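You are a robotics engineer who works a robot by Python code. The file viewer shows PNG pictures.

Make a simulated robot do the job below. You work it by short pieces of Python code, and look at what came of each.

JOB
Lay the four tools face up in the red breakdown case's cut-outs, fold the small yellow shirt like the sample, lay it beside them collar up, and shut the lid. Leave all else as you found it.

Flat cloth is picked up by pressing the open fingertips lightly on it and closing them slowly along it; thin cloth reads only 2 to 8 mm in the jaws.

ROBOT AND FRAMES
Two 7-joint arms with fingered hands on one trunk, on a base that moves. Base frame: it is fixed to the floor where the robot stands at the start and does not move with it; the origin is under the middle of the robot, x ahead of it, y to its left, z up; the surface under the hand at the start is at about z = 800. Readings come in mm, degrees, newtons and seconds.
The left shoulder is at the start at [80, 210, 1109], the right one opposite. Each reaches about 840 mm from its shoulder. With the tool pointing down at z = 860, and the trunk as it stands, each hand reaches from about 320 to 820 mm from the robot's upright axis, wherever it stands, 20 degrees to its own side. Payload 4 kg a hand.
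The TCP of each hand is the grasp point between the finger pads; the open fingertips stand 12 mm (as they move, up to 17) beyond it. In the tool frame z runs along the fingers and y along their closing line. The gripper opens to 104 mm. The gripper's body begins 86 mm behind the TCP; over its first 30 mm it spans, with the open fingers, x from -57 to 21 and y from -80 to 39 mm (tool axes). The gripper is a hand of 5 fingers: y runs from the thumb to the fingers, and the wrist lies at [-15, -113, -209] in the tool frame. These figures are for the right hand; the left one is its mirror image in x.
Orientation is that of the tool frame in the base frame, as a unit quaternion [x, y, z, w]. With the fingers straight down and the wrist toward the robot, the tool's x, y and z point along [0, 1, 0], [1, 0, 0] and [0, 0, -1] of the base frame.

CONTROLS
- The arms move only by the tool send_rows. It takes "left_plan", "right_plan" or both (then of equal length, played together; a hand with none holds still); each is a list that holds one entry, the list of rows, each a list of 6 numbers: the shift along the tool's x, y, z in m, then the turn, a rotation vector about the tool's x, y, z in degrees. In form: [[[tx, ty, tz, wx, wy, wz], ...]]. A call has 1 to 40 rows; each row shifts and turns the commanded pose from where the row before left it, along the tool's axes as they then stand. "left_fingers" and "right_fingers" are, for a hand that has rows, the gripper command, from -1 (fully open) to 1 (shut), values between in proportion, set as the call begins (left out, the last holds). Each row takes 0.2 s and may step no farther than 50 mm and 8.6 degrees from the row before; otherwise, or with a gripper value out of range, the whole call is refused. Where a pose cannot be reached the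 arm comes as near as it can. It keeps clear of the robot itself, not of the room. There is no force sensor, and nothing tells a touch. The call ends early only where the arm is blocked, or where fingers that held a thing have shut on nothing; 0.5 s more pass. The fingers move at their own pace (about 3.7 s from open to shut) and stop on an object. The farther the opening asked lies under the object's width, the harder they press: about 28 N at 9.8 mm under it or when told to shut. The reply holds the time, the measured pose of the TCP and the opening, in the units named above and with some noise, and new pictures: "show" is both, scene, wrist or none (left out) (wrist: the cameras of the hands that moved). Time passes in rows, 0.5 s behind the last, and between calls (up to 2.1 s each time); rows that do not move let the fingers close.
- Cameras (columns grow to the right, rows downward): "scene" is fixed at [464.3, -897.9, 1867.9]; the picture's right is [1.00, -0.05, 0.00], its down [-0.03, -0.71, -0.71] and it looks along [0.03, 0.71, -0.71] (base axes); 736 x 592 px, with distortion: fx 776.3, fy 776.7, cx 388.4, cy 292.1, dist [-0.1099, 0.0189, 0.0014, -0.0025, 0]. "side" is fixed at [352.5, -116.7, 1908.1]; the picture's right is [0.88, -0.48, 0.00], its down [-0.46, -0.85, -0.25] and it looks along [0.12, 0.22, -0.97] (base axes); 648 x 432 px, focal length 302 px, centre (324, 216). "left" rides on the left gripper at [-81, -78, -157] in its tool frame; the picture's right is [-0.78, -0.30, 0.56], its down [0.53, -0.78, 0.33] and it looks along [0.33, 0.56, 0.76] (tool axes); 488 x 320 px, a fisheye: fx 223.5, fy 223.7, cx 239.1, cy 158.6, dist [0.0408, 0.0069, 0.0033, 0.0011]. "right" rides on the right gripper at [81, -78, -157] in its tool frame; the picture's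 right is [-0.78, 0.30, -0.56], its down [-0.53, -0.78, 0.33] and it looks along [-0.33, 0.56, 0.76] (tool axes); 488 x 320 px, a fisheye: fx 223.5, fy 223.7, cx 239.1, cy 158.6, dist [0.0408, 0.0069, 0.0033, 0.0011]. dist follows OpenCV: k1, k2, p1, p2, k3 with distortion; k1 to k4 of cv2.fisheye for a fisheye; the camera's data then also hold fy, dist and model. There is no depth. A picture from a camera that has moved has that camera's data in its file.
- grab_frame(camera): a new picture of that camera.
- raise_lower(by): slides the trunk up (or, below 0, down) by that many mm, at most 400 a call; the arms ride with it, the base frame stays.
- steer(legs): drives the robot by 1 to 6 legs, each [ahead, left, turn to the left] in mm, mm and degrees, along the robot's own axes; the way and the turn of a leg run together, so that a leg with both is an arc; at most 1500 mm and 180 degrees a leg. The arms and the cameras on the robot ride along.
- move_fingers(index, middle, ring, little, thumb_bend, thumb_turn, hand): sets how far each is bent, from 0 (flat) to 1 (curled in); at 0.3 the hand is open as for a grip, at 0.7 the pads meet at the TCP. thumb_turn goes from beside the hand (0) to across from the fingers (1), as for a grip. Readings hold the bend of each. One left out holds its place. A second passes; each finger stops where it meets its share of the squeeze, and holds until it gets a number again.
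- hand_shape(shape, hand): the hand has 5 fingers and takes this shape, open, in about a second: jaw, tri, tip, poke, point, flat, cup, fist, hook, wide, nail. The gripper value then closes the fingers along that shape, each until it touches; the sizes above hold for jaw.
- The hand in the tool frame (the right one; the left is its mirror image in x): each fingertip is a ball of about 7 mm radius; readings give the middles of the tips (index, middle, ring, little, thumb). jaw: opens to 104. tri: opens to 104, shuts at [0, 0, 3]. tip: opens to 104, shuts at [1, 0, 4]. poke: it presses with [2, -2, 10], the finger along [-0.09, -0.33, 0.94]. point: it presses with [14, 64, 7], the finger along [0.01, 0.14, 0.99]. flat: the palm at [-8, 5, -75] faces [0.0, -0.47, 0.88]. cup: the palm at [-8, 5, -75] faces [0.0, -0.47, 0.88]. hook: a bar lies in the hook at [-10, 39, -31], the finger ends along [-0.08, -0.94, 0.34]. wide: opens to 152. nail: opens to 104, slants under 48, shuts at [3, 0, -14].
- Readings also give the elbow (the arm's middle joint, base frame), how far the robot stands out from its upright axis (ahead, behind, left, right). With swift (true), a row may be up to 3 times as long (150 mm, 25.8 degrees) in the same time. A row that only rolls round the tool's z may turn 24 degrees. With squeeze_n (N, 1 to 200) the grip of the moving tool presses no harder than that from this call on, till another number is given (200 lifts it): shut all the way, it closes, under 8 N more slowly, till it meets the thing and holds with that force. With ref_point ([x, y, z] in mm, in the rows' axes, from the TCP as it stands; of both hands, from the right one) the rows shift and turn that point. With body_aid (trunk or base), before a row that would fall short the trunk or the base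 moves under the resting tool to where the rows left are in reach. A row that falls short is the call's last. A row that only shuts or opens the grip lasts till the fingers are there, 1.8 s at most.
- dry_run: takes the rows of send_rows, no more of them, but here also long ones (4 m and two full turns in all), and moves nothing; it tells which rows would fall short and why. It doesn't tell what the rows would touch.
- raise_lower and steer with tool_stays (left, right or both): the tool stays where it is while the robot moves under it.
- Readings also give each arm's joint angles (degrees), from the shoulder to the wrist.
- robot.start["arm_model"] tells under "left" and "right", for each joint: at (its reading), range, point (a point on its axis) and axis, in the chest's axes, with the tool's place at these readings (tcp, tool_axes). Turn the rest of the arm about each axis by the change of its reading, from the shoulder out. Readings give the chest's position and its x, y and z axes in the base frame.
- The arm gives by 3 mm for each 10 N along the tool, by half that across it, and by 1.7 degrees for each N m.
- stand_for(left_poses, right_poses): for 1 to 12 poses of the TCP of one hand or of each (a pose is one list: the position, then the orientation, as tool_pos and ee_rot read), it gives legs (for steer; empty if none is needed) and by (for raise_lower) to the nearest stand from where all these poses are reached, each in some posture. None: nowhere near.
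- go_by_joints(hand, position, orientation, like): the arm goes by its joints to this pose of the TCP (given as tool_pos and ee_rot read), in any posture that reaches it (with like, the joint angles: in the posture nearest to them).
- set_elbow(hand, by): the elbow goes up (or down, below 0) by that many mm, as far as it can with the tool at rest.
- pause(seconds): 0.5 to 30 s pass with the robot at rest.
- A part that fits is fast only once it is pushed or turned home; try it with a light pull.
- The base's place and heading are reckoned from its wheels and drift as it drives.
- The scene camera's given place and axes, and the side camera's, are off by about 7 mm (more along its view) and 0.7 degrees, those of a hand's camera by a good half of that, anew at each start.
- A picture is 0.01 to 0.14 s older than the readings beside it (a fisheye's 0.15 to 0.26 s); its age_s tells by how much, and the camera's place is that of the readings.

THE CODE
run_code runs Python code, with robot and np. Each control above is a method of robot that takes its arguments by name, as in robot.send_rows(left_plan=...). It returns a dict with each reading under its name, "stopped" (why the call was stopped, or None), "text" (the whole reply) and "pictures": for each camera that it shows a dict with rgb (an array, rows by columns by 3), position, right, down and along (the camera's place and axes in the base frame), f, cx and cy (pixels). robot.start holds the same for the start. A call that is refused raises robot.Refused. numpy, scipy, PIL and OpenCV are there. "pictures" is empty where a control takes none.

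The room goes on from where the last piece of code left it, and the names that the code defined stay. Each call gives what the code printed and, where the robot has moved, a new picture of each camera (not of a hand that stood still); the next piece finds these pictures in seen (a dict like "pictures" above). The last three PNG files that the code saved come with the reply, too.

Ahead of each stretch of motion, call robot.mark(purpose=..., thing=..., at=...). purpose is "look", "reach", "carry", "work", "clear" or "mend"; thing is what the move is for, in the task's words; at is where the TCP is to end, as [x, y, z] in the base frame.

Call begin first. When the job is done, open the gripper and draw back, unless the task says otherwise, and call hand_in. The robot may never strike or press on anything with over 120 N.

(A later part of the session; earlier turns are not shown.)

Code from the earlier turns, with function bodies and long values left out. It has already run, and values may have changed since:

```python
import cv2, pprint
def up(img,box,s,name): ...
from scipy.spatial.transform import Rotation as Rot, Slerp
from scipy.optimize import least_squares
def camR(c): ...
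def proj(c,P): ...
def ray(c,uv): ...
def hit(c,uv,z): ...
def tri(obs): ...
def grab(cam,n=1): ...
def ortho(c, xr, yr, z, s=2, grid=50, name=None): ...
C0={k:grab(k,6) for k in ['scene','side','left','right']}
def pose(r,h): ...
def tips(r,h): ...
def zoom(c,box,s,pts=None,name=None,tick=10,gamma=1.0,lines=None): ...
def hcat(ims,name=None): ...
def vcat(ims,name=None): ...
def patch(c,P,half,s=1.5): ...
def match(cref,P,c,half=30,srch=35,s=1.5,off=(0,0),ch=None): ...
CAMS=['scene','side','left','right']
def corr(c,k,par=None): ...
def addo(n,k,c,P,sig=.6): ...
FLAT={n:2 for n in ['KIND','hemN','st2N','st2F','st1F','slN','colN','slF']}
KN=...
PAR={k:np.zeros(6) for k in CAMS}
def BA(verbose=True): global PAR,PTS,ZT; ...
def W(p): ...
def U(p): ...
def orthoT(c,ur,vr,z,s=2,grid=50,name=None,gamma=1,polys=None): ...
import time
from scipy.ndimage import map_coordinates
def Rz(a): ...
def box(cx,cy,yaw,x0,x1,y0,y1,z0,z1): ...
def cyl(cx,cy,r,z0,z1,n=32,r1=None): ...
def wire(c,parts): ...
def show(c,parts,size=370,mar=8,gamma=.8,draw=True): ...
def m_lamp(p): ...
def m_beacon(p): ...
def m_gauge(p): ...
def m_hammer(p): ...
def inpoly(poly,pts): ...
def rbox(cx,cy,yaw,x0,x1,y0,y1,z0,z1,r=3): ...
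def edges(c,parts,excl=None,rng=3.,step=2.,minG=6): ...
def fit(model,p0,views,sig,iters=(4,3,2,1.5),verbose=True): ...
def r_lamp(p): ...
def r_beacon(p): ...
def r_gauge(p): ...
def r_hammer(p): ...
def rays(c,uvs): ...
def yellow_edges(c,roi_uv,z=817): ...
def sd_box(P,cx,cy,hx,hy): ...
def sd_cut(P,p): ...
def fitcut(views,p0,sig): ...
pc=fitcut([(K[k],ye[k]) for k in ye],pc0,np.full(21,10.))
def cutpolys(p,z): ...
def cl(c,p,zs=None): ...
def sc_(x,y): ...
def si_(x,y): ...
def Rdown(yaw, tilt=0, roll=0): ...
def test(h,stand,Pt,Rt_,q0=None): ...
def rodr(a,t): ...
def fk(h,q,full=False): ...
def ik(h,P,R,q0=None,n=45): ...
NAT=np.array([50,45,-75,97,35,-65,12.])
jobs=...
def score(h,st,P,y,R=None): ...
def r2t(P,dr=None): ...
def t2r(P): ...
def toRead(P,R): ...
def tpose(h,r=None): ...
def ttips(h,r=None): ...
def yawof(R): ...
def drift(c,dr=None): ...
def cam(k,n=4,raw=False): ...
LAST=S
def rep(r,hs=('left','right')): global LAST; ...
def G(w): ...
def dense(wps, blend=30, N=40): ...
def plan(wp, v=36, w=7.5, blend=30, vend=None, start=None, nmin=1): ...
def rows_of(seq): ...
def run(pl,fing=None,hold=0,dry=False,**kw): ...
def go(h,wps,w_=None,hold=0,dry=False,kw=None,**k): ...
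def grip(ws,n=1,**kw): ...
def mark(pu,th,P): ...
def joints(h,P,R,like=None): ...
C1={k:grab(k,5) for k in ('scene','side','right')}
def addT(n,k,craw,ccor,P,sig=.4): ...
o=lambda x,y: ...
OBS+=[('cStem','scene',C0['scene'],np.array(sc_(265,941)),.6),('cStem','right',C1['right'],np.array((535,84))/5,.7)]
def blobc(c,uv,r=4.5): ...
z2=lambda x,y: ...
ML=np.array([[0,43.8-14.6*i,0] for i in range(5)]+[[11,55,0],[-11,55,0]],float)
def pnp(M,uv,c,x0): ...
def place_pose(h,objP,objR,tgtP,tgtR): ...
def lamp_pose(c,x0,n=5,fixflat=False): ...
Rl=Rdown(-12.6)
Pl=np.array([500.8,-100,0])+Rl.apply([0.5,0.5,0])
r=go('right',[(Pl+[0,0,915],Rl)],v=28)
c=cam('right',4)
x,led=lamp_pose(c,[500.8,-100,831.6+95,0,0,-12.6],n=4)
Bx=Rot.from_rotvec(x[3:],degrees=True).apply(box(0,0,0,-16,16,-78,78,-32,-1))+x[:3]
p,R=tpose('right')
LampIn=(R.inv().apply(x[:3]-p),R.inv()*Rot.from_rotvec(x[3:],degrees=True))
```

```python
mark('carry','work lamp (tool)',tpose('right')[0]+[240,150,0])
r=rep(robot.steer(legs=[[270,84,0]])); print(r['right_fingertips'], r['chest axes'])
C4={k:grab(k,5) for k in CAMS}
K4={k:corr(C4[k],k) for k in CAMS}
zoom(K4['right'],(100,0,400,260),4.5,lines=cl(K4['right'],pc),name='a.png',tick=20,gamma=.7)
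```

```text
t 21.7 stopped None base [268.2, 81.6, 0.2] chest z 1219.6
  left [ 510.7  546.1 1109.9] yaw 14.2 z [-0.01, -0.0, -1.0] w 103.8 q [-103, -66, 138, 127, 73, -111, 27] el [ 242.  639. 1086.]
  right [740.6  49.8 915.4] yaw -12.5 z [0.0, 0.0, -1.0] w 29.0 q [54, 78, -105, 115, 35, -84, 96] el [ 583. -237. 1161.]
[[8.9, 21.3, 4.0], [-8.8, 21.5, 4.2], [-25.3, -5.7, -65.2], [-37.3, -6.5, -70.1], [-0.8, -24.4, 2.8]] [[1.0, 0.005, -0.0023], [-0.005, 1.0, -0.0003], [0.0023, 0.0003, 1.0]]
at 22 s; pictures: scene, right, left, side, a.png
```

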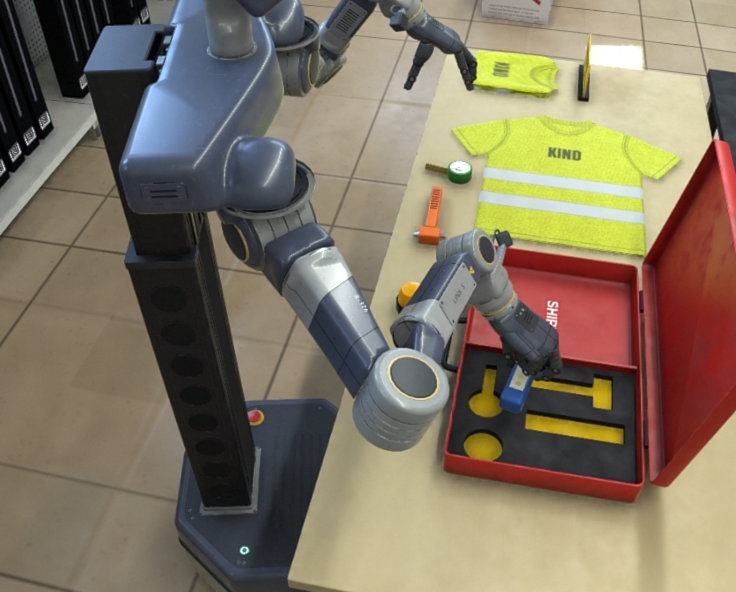

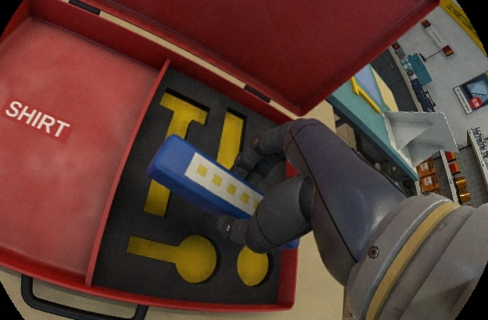

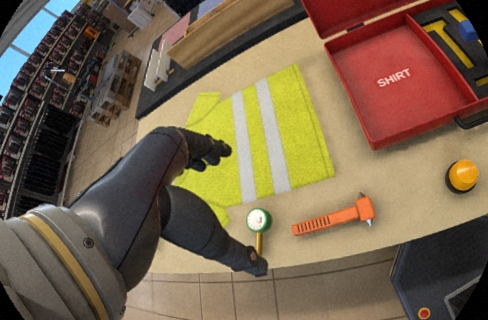

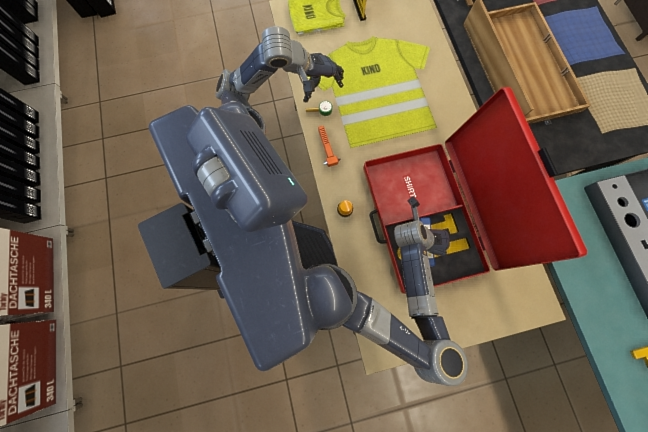

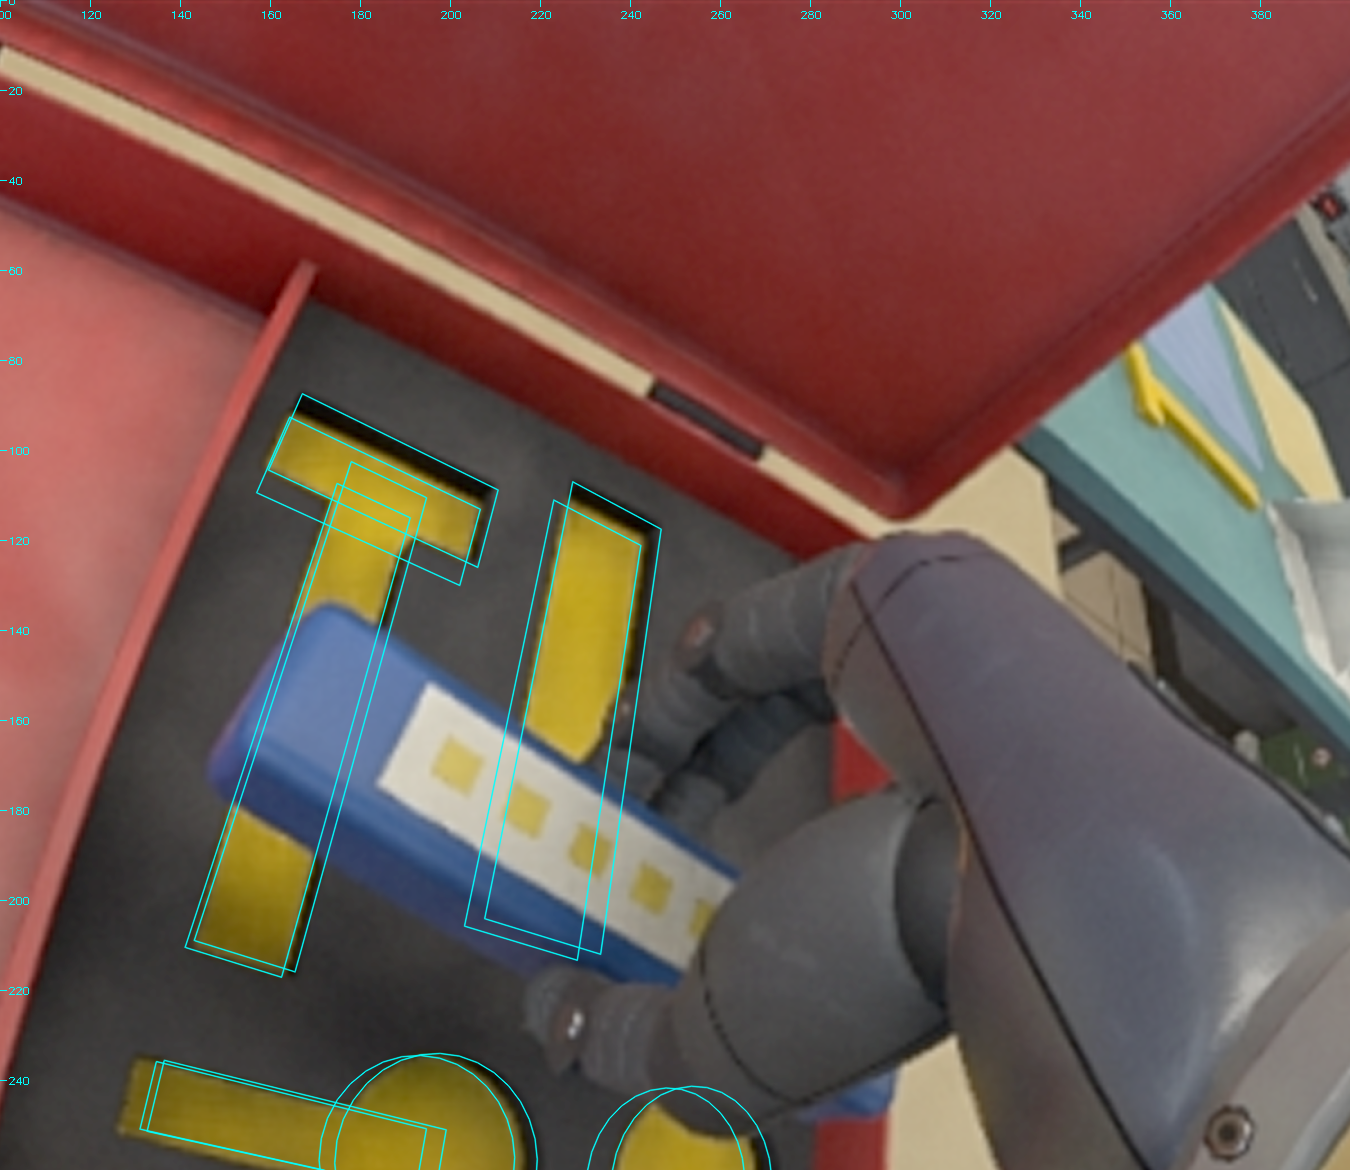

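```python
def hand_for(inh,P,R):
    Rh=R*inh[1].inv(); return np.array(P,float)-Rh.apply(inh[0]),Rh
LampIn=(LampIn[0],LampIn[1])
Ph,Rh=hand_for(LampIn,[836.5,15.8,880],Rz(89.8)); print(Ph,yawof(Rh),Rh.apply([0,0,1]))
Rh=Rdown(yawof(Rh))
wp=[(Ph+[-8,3,38],Rdown(80)),(Ph,Rh)]
r=go('right',wp,dry=True)
mark('carry','work lamp (tool)',Ph)
r=go('right',wp,v=30,w=7.5)
C5={k:grab(k,5) for k in ('right','scene','side')}
K5={k:corr(C5[k],k) for k in C5}
zoom(K5['right'],(20,30,360,300),4,lines=cl(K5['right'],pc),name='a.png',tick=20,gamma=.7)
```

```text
[835.4  16.3 868.8] 89.85655615352337 [ 0.  0. -1.]
16 rows: every row is in reach
right fingertips at the last pose, as now bent (base frame): [[810.0, -170.0, 864.0], [827.0, -174.0, 864.0], [836.0, -203.0, 933.0], [847.0, -207.0, 938.0], [807.0, -215.0, 865.0]]
t 25.4 stopped None base [268.1, 81.6, 0.2] chest z 1219.7
  right [835.   16.6 868.2] yaw 90.1 z [-0.0, 0.01, -1.0] w 29.0 q [53, 75, -96, 59, 118, -66, -80] el [ 585. -230. 1144.]
at 25 s; pictures: scene, right, side, a.png
```

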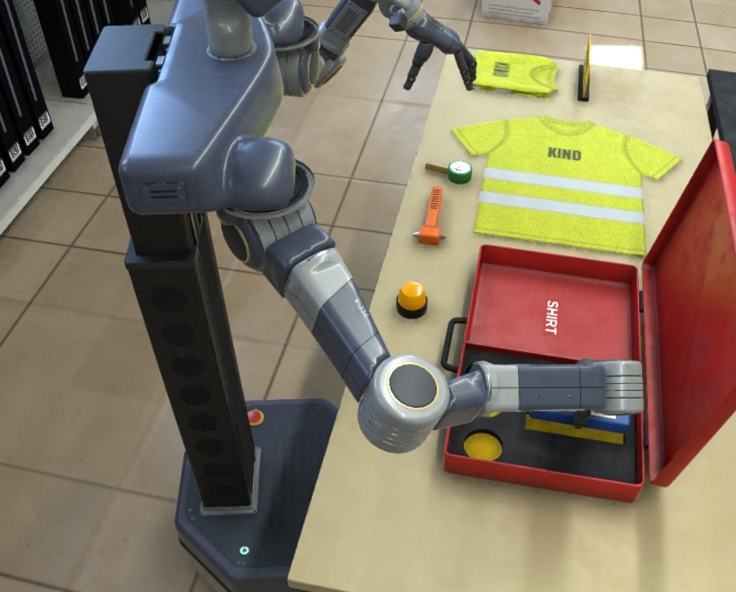

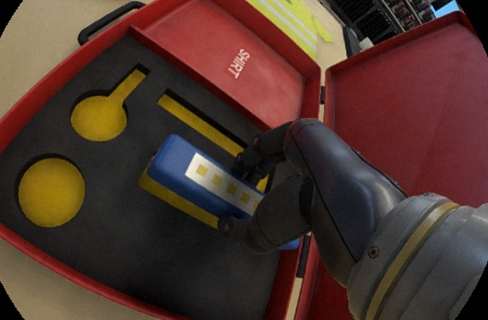

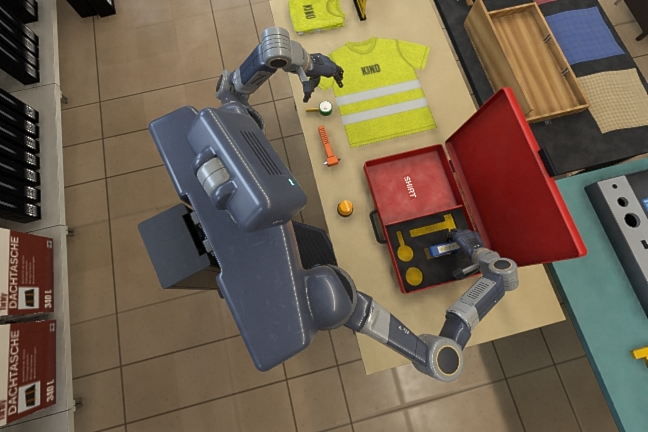

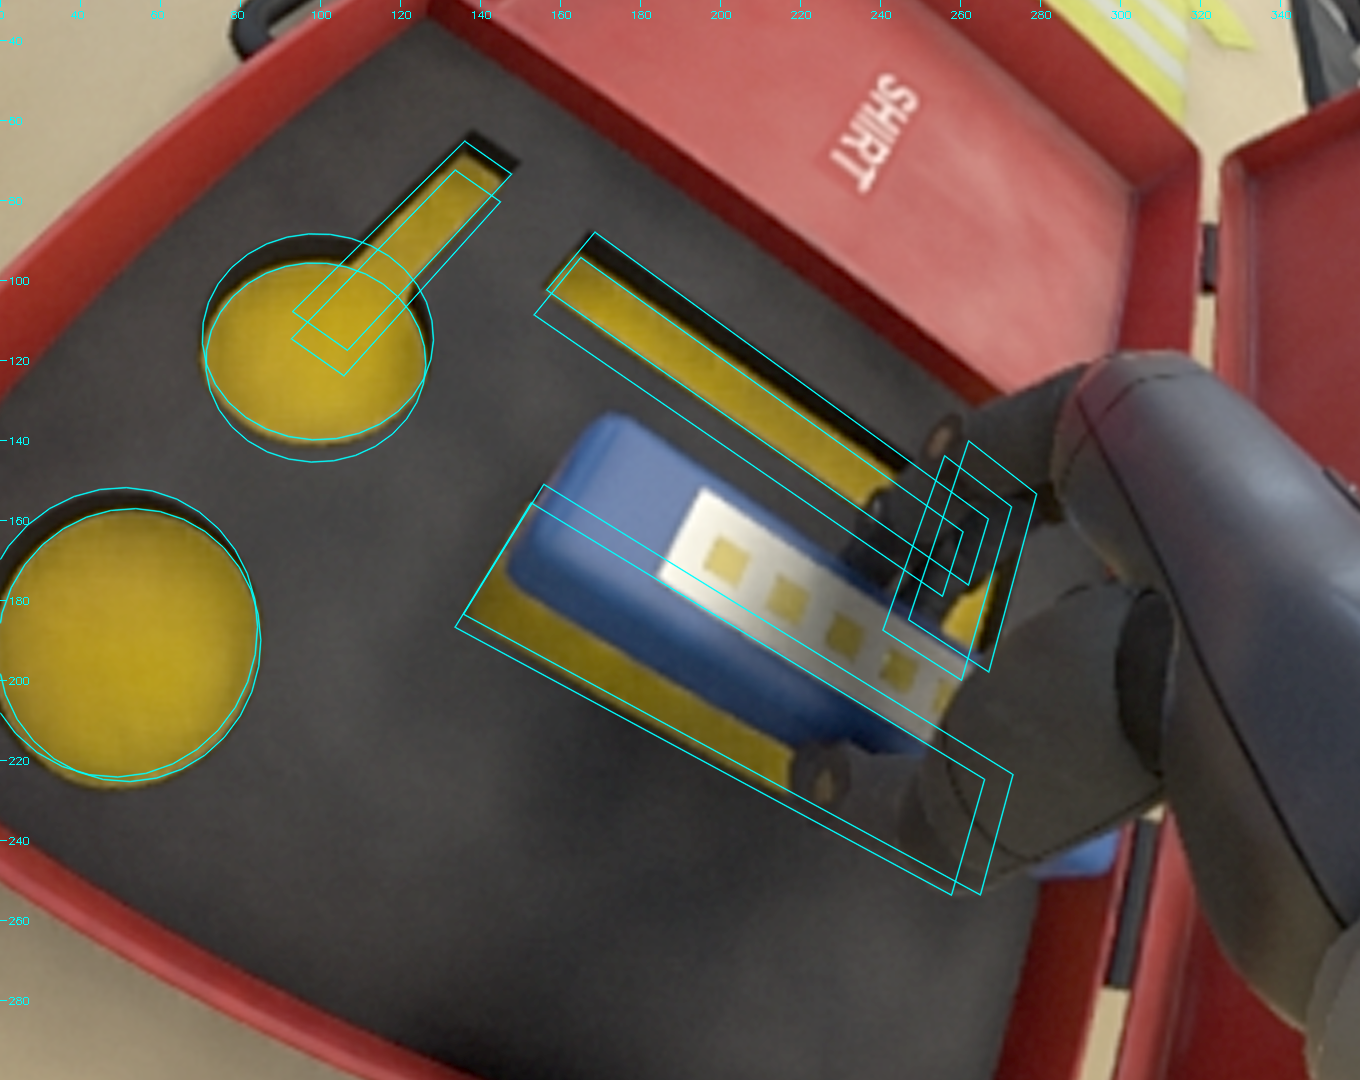

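```python
def cut_samples(p):
    L=cutpolys(p,0); P=[];N=[]
    for l in L:
        l=l[:,:2]; cen=l[:-1].mean(0)
        ts=np.linspace(.12,.88,7) if len(l)==5 else [.5]
        for a,b in zip(l[:-1],l[1:]):
            n=np.array([(b-a)[1],-(b-a)[0]]); n/=np.linalg.norm(n); n*=np.sign(n@((a+b)/2-cen))
            for t in ts: P.append(a+(b-a)*t); N.append(n)
    return np.array(P),np.array(N)
def cut_edges(c,p,rng=3,excl=None):
    P,N=cut_samples(p); ok=(sd_cut(P+N*2.5,p)>2)&(sd_cut(P,p)>-.5); o=U(c['position']); out=[]
    img=cv2.GaussianBlur(c['rgb'].astype(np.float32),(0,0),.5); H,Wd=img.shape[:2]
    for i in np.where(ok)[0]:
        for lv in (0,1):
            X=np.r_[P[i],p[lv]]; Y=o+(X-o)*(p[1-lv]-o[2])/(X[2]-o[2]); sd=sd_cut(Y[None,:2],p)[0]
            if lv==0 and sd>-.3: continue
            x=proj(c,W(X)); tg=proj(c,W(X+[-N[i,1],N[i,0],0]))-x; n=np.array([tg[1],-tg[0]])/np.linalg.norm(tg)
            k=n@(proj(c,W(X+[*N[i],0]))-x); n*=np.sign(k)
            yel=(lv==0) or sd<0
            if not yel and sd*abs(k)<3: continue
            if not(6<x[0]<Wd-7 and 6<x[1]<H-7) or (excl is not None and excl(x)): continue
            ss=np.arange(-rng-1,rng+1.01,.25); pp=x+ss[:,None]*n
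            v=np.stack([map_coordinates(img[...,j],[pp[:,1],pp[:,0]],order=1) for j in range(3)],-1)
            lum=v[:,:2].mean(1); g=(lum[:-4]-lum[4:])*(1 if yel else -1); s2=ss[2:-2]; j=g.argmax()
            if j<2 or j>len(g)-3 or g[j]<(15 if yel else 5): continue
            a=v[max(0,j-4)]; b=v[min(len(v)-1,j+8)]
            if yel and not(a[1]>a[2]+25 and a[1]>.65*a[0] and abs(b[0]-b[2])<30 and b[2]<b[0]+14 and b.mean()<100): continue
            if not yel and not(a.mean()<45 and abs(b[0]-b[2])<14 and b.mean()<100): continue
            w=np.clip(g-.6*g[j],0,None)*(abs(s2-s2[j])<1.3)
            out.append((i,lv,x+(w*s2).sum()/w.sum()*n,n,1. if yel else -1.))
    return out
# stands: raw hand pictures carry 'st' (index of base stand); DRS holds the drift of each
DRS={0:np.zeros(3),1:np.zeros(3)}
for cc in list(C4.values())+list(C5.values()): cc['st']=1
def full(c,k,par=None,drs=None):
    drs=DRS if drs is None else drs
    return corr(drift(c,drs[c.get('st',0)]) if k in('left','right') else c,k,par)
CUTV=[('scene',C0['scene'],None),('side',C0['side'],None),('right',C1['right'],None),('right',C4['right'],None),('right',C5['right'],None)]
def BA2(rng=3,verbose=True):
    global PAR,PTS,ZT_,pc,DRS
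    names=sorted(set(o[0] for o in OBS)); sts=[s for s in DRS if s]
    P0=[tri([(full(o[2],o[1]),o[3]) for o in OBS if o[0]==n])[0] for n in names]
    E=[cut_edges(full(c,k),pc,rng,ex) for k,c,ex in CUTV]; EA=[[np.array([t[j] for t in e]) for j in range(5)] for e in E]
    x0=np.concatenate([np.concatenate([PAR[k] for k in CAMS]),[799],pc,np.ravel([DRS[s] for s in sts]),np.zeros(4),np.ravel(P0)]); n0=46+3*len(sts)
    def un(x): return {k:x[6*i:6*i+6] for i,k in enumerate(CAMS)},x[24],x[25:46],{0:np.zeros(3),**{s:x[46+3*i:49+3*i] for i,s in enumerate(sts)}},x[n0:n0+4],dict(zip(names,x[n0+4:].reshape(-1,3)))
    def f(x):
        par,zt,p,drs,bias,pts=un(x); r=[]; cache={}
        def cc(c,k):
            if id(c) not in cache: cache[id(c)]=full(c,k,par,drs)
            return cache[id(c)]
        for n,k,c,uv,sg in OBS: r+=list((proj(cc(c,k),pts[n])-uv)/sg)
        for k,c,P,uv,sg in KN: r+=list((proj(cc(c,k),r2t(P,drs[c.get('st',0)]))-np.array(uv))/sg)
        for k in CAMS: r+=list(par[k]/(np.array([5,5,9,.5,.5,.5])*(1 if k in('scene','side') else .55)))
        for n,dz in FLAT.items(): r.append((pts[n][2]-zt-dz)/1.)
        for s in sts: r+=list(drs[s]/[8,8,.8])
        r+=list(bias/.4); r+=list((p-x0[25:46])/20)
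        P,N=cut_samples(p)
        for (k,c,ex),(i,lv,xe,n,sg) in zip(CUTV,EA):
            if len(i): r+=list((((proj(cc(c,k),W(np.c_[P[i],p[lv]]))-xe)*n).sum(1)+bias[CAMS.index(k)]*(sg>0))/1.)
        return np.array(r)
    s=least_squares(f,x0,loss='soft_l1',f_scale=1.5,max_nfev=15)
    PAR,ZT_,pc,DRS,bias,PTS=un(s.x); p=pc
    if verbose:
        print('zt',round(ZT_,1),'cost',round(s.cost,1),[len(e) for e in E],'bias',bias,'drift',{s_:DRS[s_].round(2).tolist() for s_ in sts})
        for k in CAMS: print(k,np.round(PAR[k],2).tolist())
        print('floor,top,yaw',p[:3].round(2).tolist(),'lamp',p[3:7],'hammer',p[7:13],'gauge',p[13:18],'beacon',p[18:])
        print([(n,float(max(np.abs(proj(full(o[2],o[1]),PTS[n])-o[3]).max() for o in OBS if o[0]==n).round(1))) for n in names])
# flat features seen from the new stand
K={k:full(C0[k],k) for k in CAMS}
for n,h_,views in [('SHIRT',40,[('right',C4['right']),('right',C5['right']),('left',C4['left'])]),('hemN',22,[('left',C4['left'])]),('st2N',26,[('left',C4['left'])]),('st2F',26,[('left',C4['left'])]),('st1F',26,[('left',C4['left'])])]:
    for k,cr in views:
        cc=full(cr,k); Q,m=match(K['scene'],PTS[n],cc,h_,15); print(n,k,Q-PTS[n],round(m,2))
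        if m>.8: OBS.append((n,k,cr,proj(cc,Q),.5))
t0=time.time(); BA2(4,False); BA2(2.5); print(time.time()-t0)
DR=DRS[1]
zoom(full(C5['right'],'right'),(0,30,340,300),4,lines=cl(full(C5['right'],'right'),pc),name='a.png',tick=20,gamma=.7)
```

```text
SHIRT right [-1.4  1.4  0. ] 0.94
SHIRT right [-3.6  2.3  0. ] 0.97
SHIRT left [-2.   1.1  0. ] 0.97
hemN left [-3.1  0.   0. ] 0.91
st2N left [-2.1  0.1  0. ] 0.98
st2F left [0.3 0.3 0. ] 0.96
st1F left [-0.4  1.7  0. ] 0.98
zt 798.0 cost 39.1 [160, 132, 101, 142, 148] bias [0.1 0.2 0.  0. ] drift {1: [2.85, -0.92, -0.11]}
scene [2.09, -0.43, -13.36, 0.41, -0.44, 0.03]
side [0.5, -1.08, 4.65, 0.67, -0.12, 0.14]
left [3.61, -2.91, -3.73, 0.01, 0.12, 0.19]
right [1.54, -0.66, -5.15, 0.05, 0.2, 0.12]
floor,top,yaw [811.9, 824.05, 0.14] lamp [839.5  15.2 163.7  39. ] hammer [884.7  98.3  33.   72.8 727.9  27.2] gauge [689.3  35.4  29.6 118.8  19. ] beacon [694.3 -49.6  31.6]
[('KIND', 0.2), ('L1', 0.1), ('L4', 0.5), ('L7', 0.2), ('SHIRT', 0.8), ('cHam', 0.5), ('cLamp', 0.4), ('cStem', 0.3), ('colN', 0.2), ('hemN', 0.5), ('slF', 0.2), ('slN', 0.1), ('st1F', 0.3), ('st2F', 0.5), ('st2N', 0.4), ('tcNR', 0.6)]
5.053553104400635
at 25 s; pictures: a.png
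```

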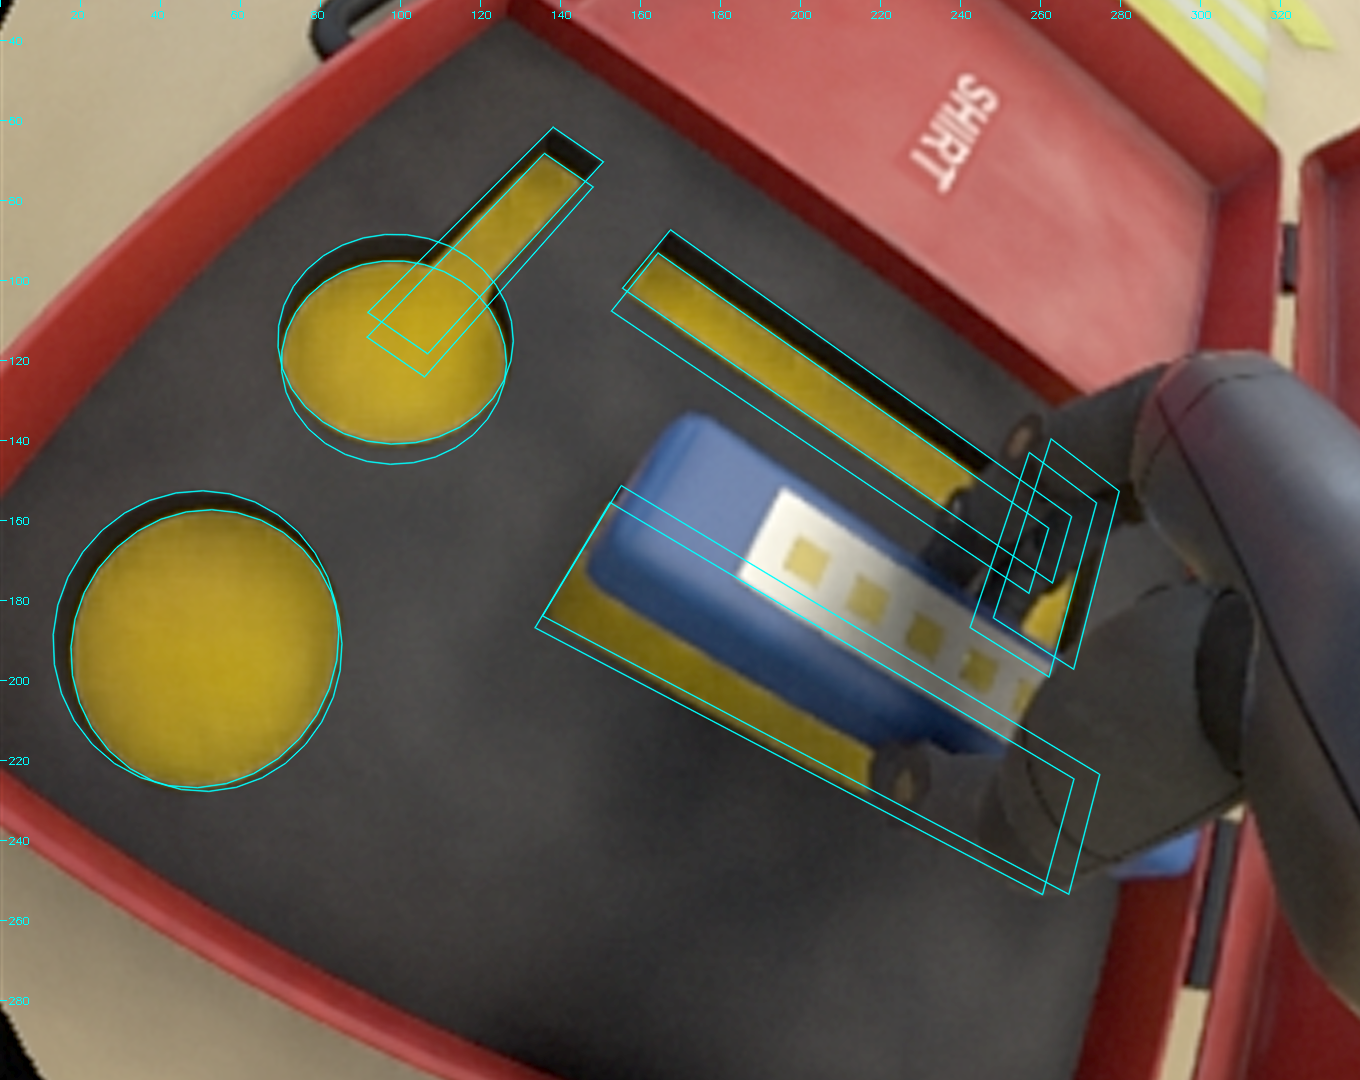

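```python
c=full(C5['right'],'right'); p,R=tpose('right')
x,led=lamp_pose(c,np.r_[p+R.apply(LampIn[0]),0,0,90],n=4)
xl=x[:3]; yl=np.degrees(np.arctan2(*Rot.from_rotvec(x[3:],degrees=True).apply([1,0,0])[1::-1]))
print('in hand',R.inv().apply(xl-p),yl,yawof(R))
Rh=Rdown(yawof(R)+(90.14-yl)); Ph=np.array([839.5,15.3,0])-(xl-p)*[1,1,0]; print(Ph)
mark('carry','work lamp (tool)',Ph+[0,0,836])
r=go('right',[(Ph+[0,0,856],Rh),(Ph+[0,0,836],Rh)],v=9,blend=4,vend=.2)
c=cam('right',3); x,led=lamp_pose(c,np.r_[839.5,15.3,847,0,0,90],n=4); print(r['right_fingertips'])
```

```text
lamp [838.8  15.2 879.4  -1.7  -0.   89. ] res 0.1
in hand [ -1.1  -0.9 -11.3] 88.95619839382005 90.03879588629505
[838.4  16.2   0. ]
t 27.1 stopped None base [268.1, 81.6, 0.2] chest z 1220.4
  right [839.4  16.1 836.8] yaw 90.7 z [-0.0, -0.0, -1.0] w 29.0 q [51, 72, -98, 54, 118, -65, -84] el [ 591. -219. 1130.]
lamp [840.6  15.8 847.6  -1.2  -0.   89. ] res 0.08
[[8.9, 21.3, 4.0], [-8.8, 21.5, 4.2], [-25.3, -5.7, -65.2], [-37.3, -6.5, -70.1], [1.0, -24.2, 3.2]]
at 27 s; pictures: scene, right, side
```

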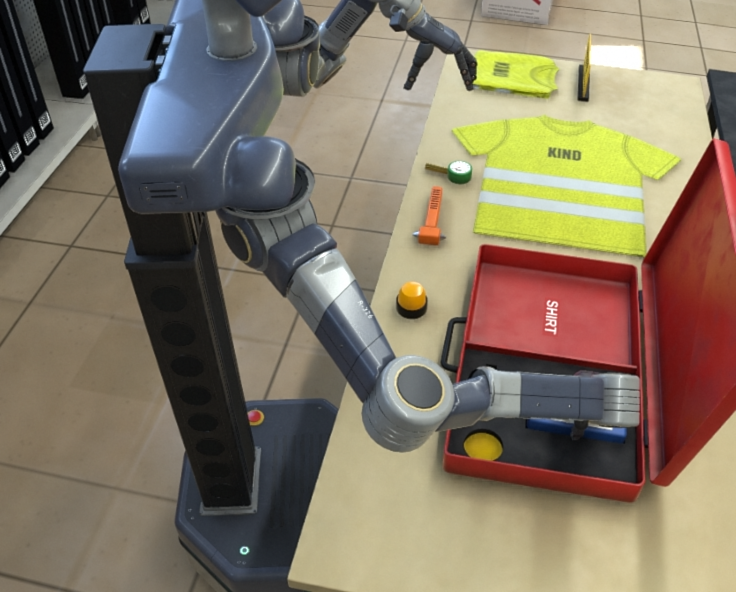

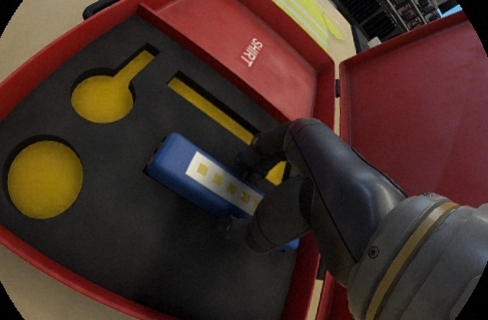

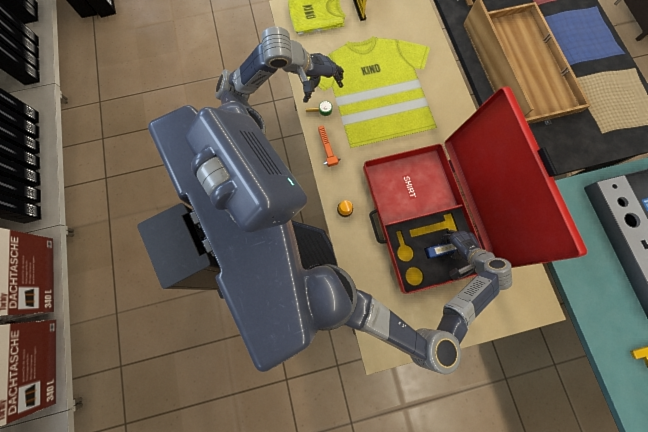

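```python
ZT=798.3
K={k:full(C0[k],k) for k in CAMS}; L4=full(C4['left'],'left'); Ksc=full(C1['scene'],'scene')
pb=fit(r_beacon,[525,250,28.5,18,24,49,ZT],[(Ksc,None),(K['side'],None),(K['left'],None),(K['right'],None),(L4,None)],[20,20,10,3,10,10,.1],iters=(2.5,2,1.5))
pg=fit(r_gauge,[559,676,171.5,25.7,28,81,12,ZT],[(K['scene'],None),(K['side'],None),(L4,lambda x:x[1]>242)],[20,20,10,10,10,10,10,.1],iters=(2.5,2,1.5))
ph=fit(r_hammer,[525,448,-87.6,26,42,30,152,21,28,ZT],[(K['scene'],None),(K['side'],None),(K['left'],lambda x:x[0]<222 and x[1]>128),(K['right'],None),(L4,None)],[20,20,10,3,10,10,10,10,10,.1],iters=(2.5,2,1.5))
vcat([hcat([show(c,m_gauge(pg)) for c in (K['scene'],K['side'],L4)]+[show(L4,m_beacon(pb))]),hcat([show(c,m_hammer(ph),480) for c in (K['scene'],K['side'],L4,K['right'])])],'a.png')
Rh=Rdown(ph[2]+90); Ph=np.array([ph[0],ph[1],0])+Rz(ph[2]).apply([-52,0,0]); p,R=tpose('right')
wpH=[(p+[0,0,75],R),(np.array([680,280,915]),Rdown(45)),(Ph+[0,0,880],Rh)]
r=go('right',wpH,dry=True)
```

```text
[524.0, 251.3, 29.7, 22.1, 23.4, 49.4, 798.3] [41, 11, 49, 53, 33] med 0.23
[558.5, 680.0, 172.5, 25.7, 26.7, 82.1, 9.9, 798.3] [58, 23, 43] med 0.39
[526.1, 449.4, -87.5, 25.0, 40.4, 30.2, 153.6, 20.5, 29.1, 795.7] [69, 44, 59, 55, 99] med 0.34
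20 rows: every row is in reach
right fingertips at the last pose, as now bent (base frame): [[647.0, 359.0, 874.0], [644.0, 342.0, 874.0], [615.0, 331.0, 943.0], [611.0, 320.0, 948.0], [602.0, 360.0, 875.0]]
at 27 s; pictures: scene, side, a.png
```

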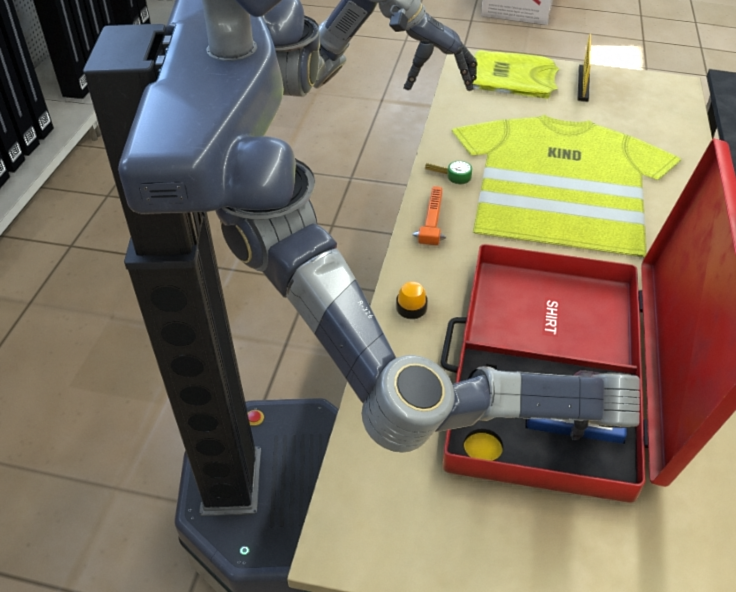

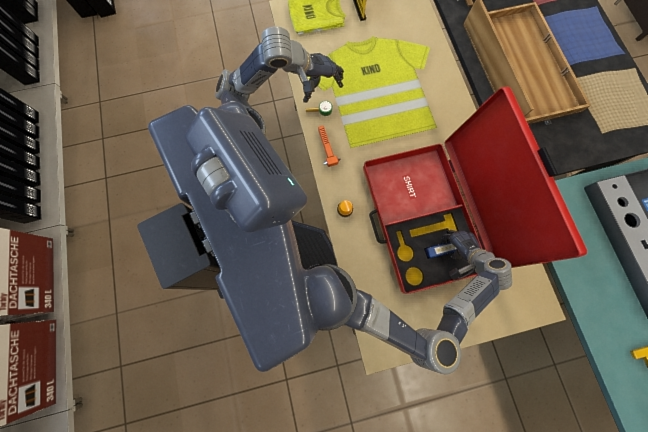

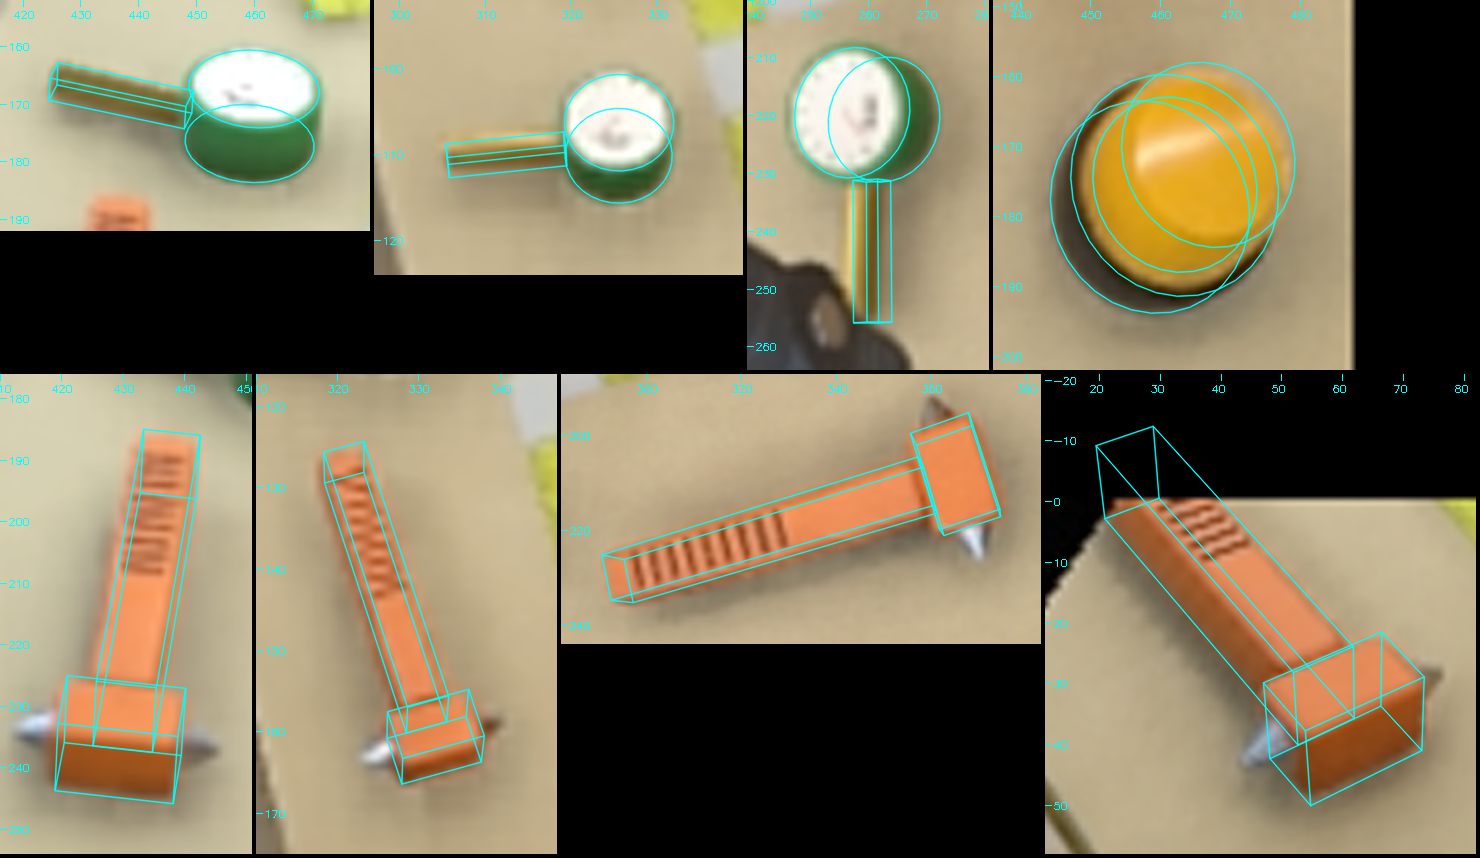

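```python
ST=(U(r2t([LAST['robot x, y, heading'][0],LAST['robot x, y, heading'][1],0]))[:2].tolist()+[14.6,110]); print(ST)
mark('clear','work lamp (tool)',tpose('right')[0])
r=grip({'right':46},1)
PL=np.array([570,730,905.]); q,e,m,el=test('left',ST,PL,Rdown(25),NAT); print(q,e,m,el)
mark('reach','tyre gauge (tool)',PL)
r=joints('left',PL,Rdown(25),q)
r=rep(robot.hand_shape(shape='tri',hand='left'),['left'])
p,R=tpose('right')
wpH=[(p+[0,0,75],R),(np.array([680,280,915]),Rdown(45)),(Ph+[0,0,875],Rh)]
r=go('right',wpH,dry=True)
```

```text
[242.3161251060172, 146.37830778675686, 14.6, 110]
t 28.6 stopped None base [268.1, 81.5, 0.2] chest z 1220.5
  right [839.   15.2 837. ] yaw 90.7 z [0.0, -0.0, -1.0] w 49.8 q [51, 72, -98, 54, 118, -65, -84] el [ 591. -219. 1130.]
  tips [[8.0, 33.4, 4.0], [-9.6, 33.2, 3.3], [-24.8, -7.0, -56.1], [-36.9, -7.7, -62.8], [-0.3, -31.6, 3.2]] [0.49, 0.5, 0.96, 0.97, 0.52, 1.0]
[ 78.8  38.6 -50.   89.9  38.7 -77.5 -10.9] 3.314512409159136e-13 28.22710699113526 [  97.9  385.6 -241.4]
t 35.9 stopped None base [268.1, 81.6, 0.2] chest z 1219.8
  left [570.2 729.6 905.1] yaw 25.3 z [0.0, -0.0, -1.0] w 103.8 q [79, 38, -49, 92, 38, -78, -11] el [240. 543. 974.]
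t 36.8 stopped None base [268.1, 81.6, 0.2] chest z 1219.8
  left [569.8 729.3 905.2] yaw 25.3 z [0.0, -0.0, -1.0] w 102.0 q [79, 37, -49, 92, 38, -78, -11] el [240. 543. 974.]
20 rows: every row is in reach
right fingertips at the last pose, as now bent (base frame): [[657.0, 358.0, 869.0], [653.0, 340.0, 870.0], [614.0, 332.0, 928.0], [610.0, 322.0, 935.0], [595.0, 361.0, 870.0]]
at 37 s; pictures: scene, right, left, side
```

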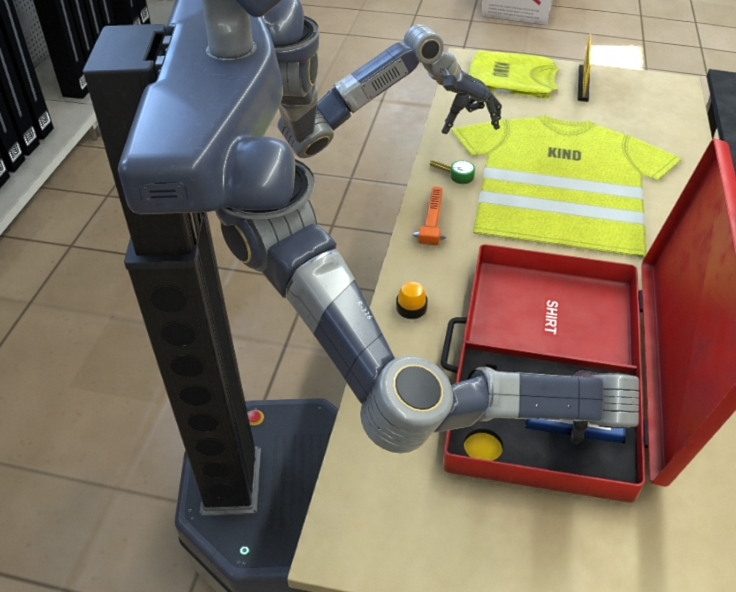

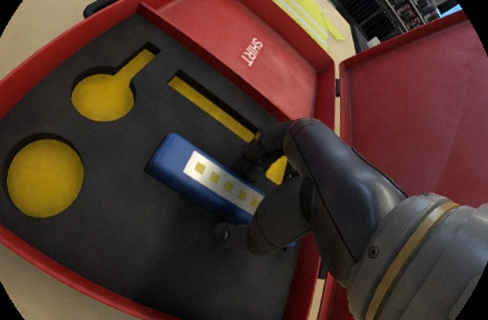

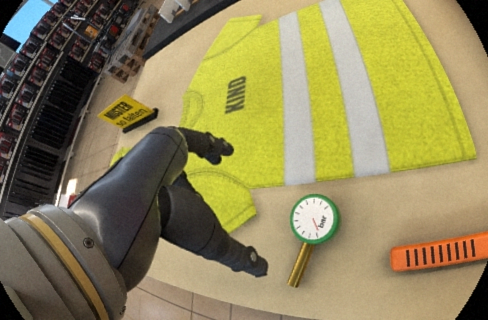

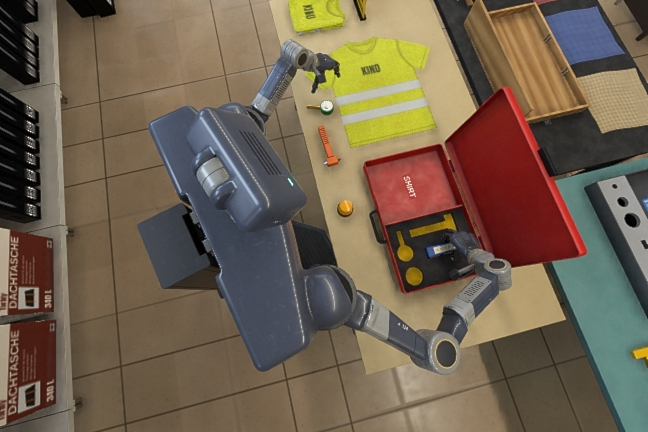

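```python
sc2=cam('scene',4); d=np.abs(sc2['rgb'].astype(int)-C5['scene']['rgb'].astype(int)).max(2)
hcat([zoom(sc2,(400,20,700,270),2.4,tick=0),cv2.resize(np.dstack([np.clip(d[20:270,400:700]*4,0,255).astype(np.uint8)]*3),None,fx=2.4,fy=2.4)],'a.png')
CL6=grab('left',5); CL6['st']=1
mark('reach','emergency hammer (tool)',Ph+[0,0,875])
r=go('right',wpH,v=42,w=8)
CR6=grab('right',5); CR6['st']=1; c=full(CR6,'right')
hcat([show(c,m_hammer(ph),700),show(full(CL6,'left'),m_gauge(pg),500,mar=25)],'b.png')
```

```text
t 41.0 stopped None base [268.1, 81.6, 0.2] chest z 1219.9
  right [521.  500.4 873.4] yaw 2.5 z [-0.0, -0.0, -1.0] w 46.0 q [-47, 74, -90, 48, 42, -92, 110] el [ 528.  208. 1135.]
at 41 s; pictures: scene, right, side, a.png, b.png
```

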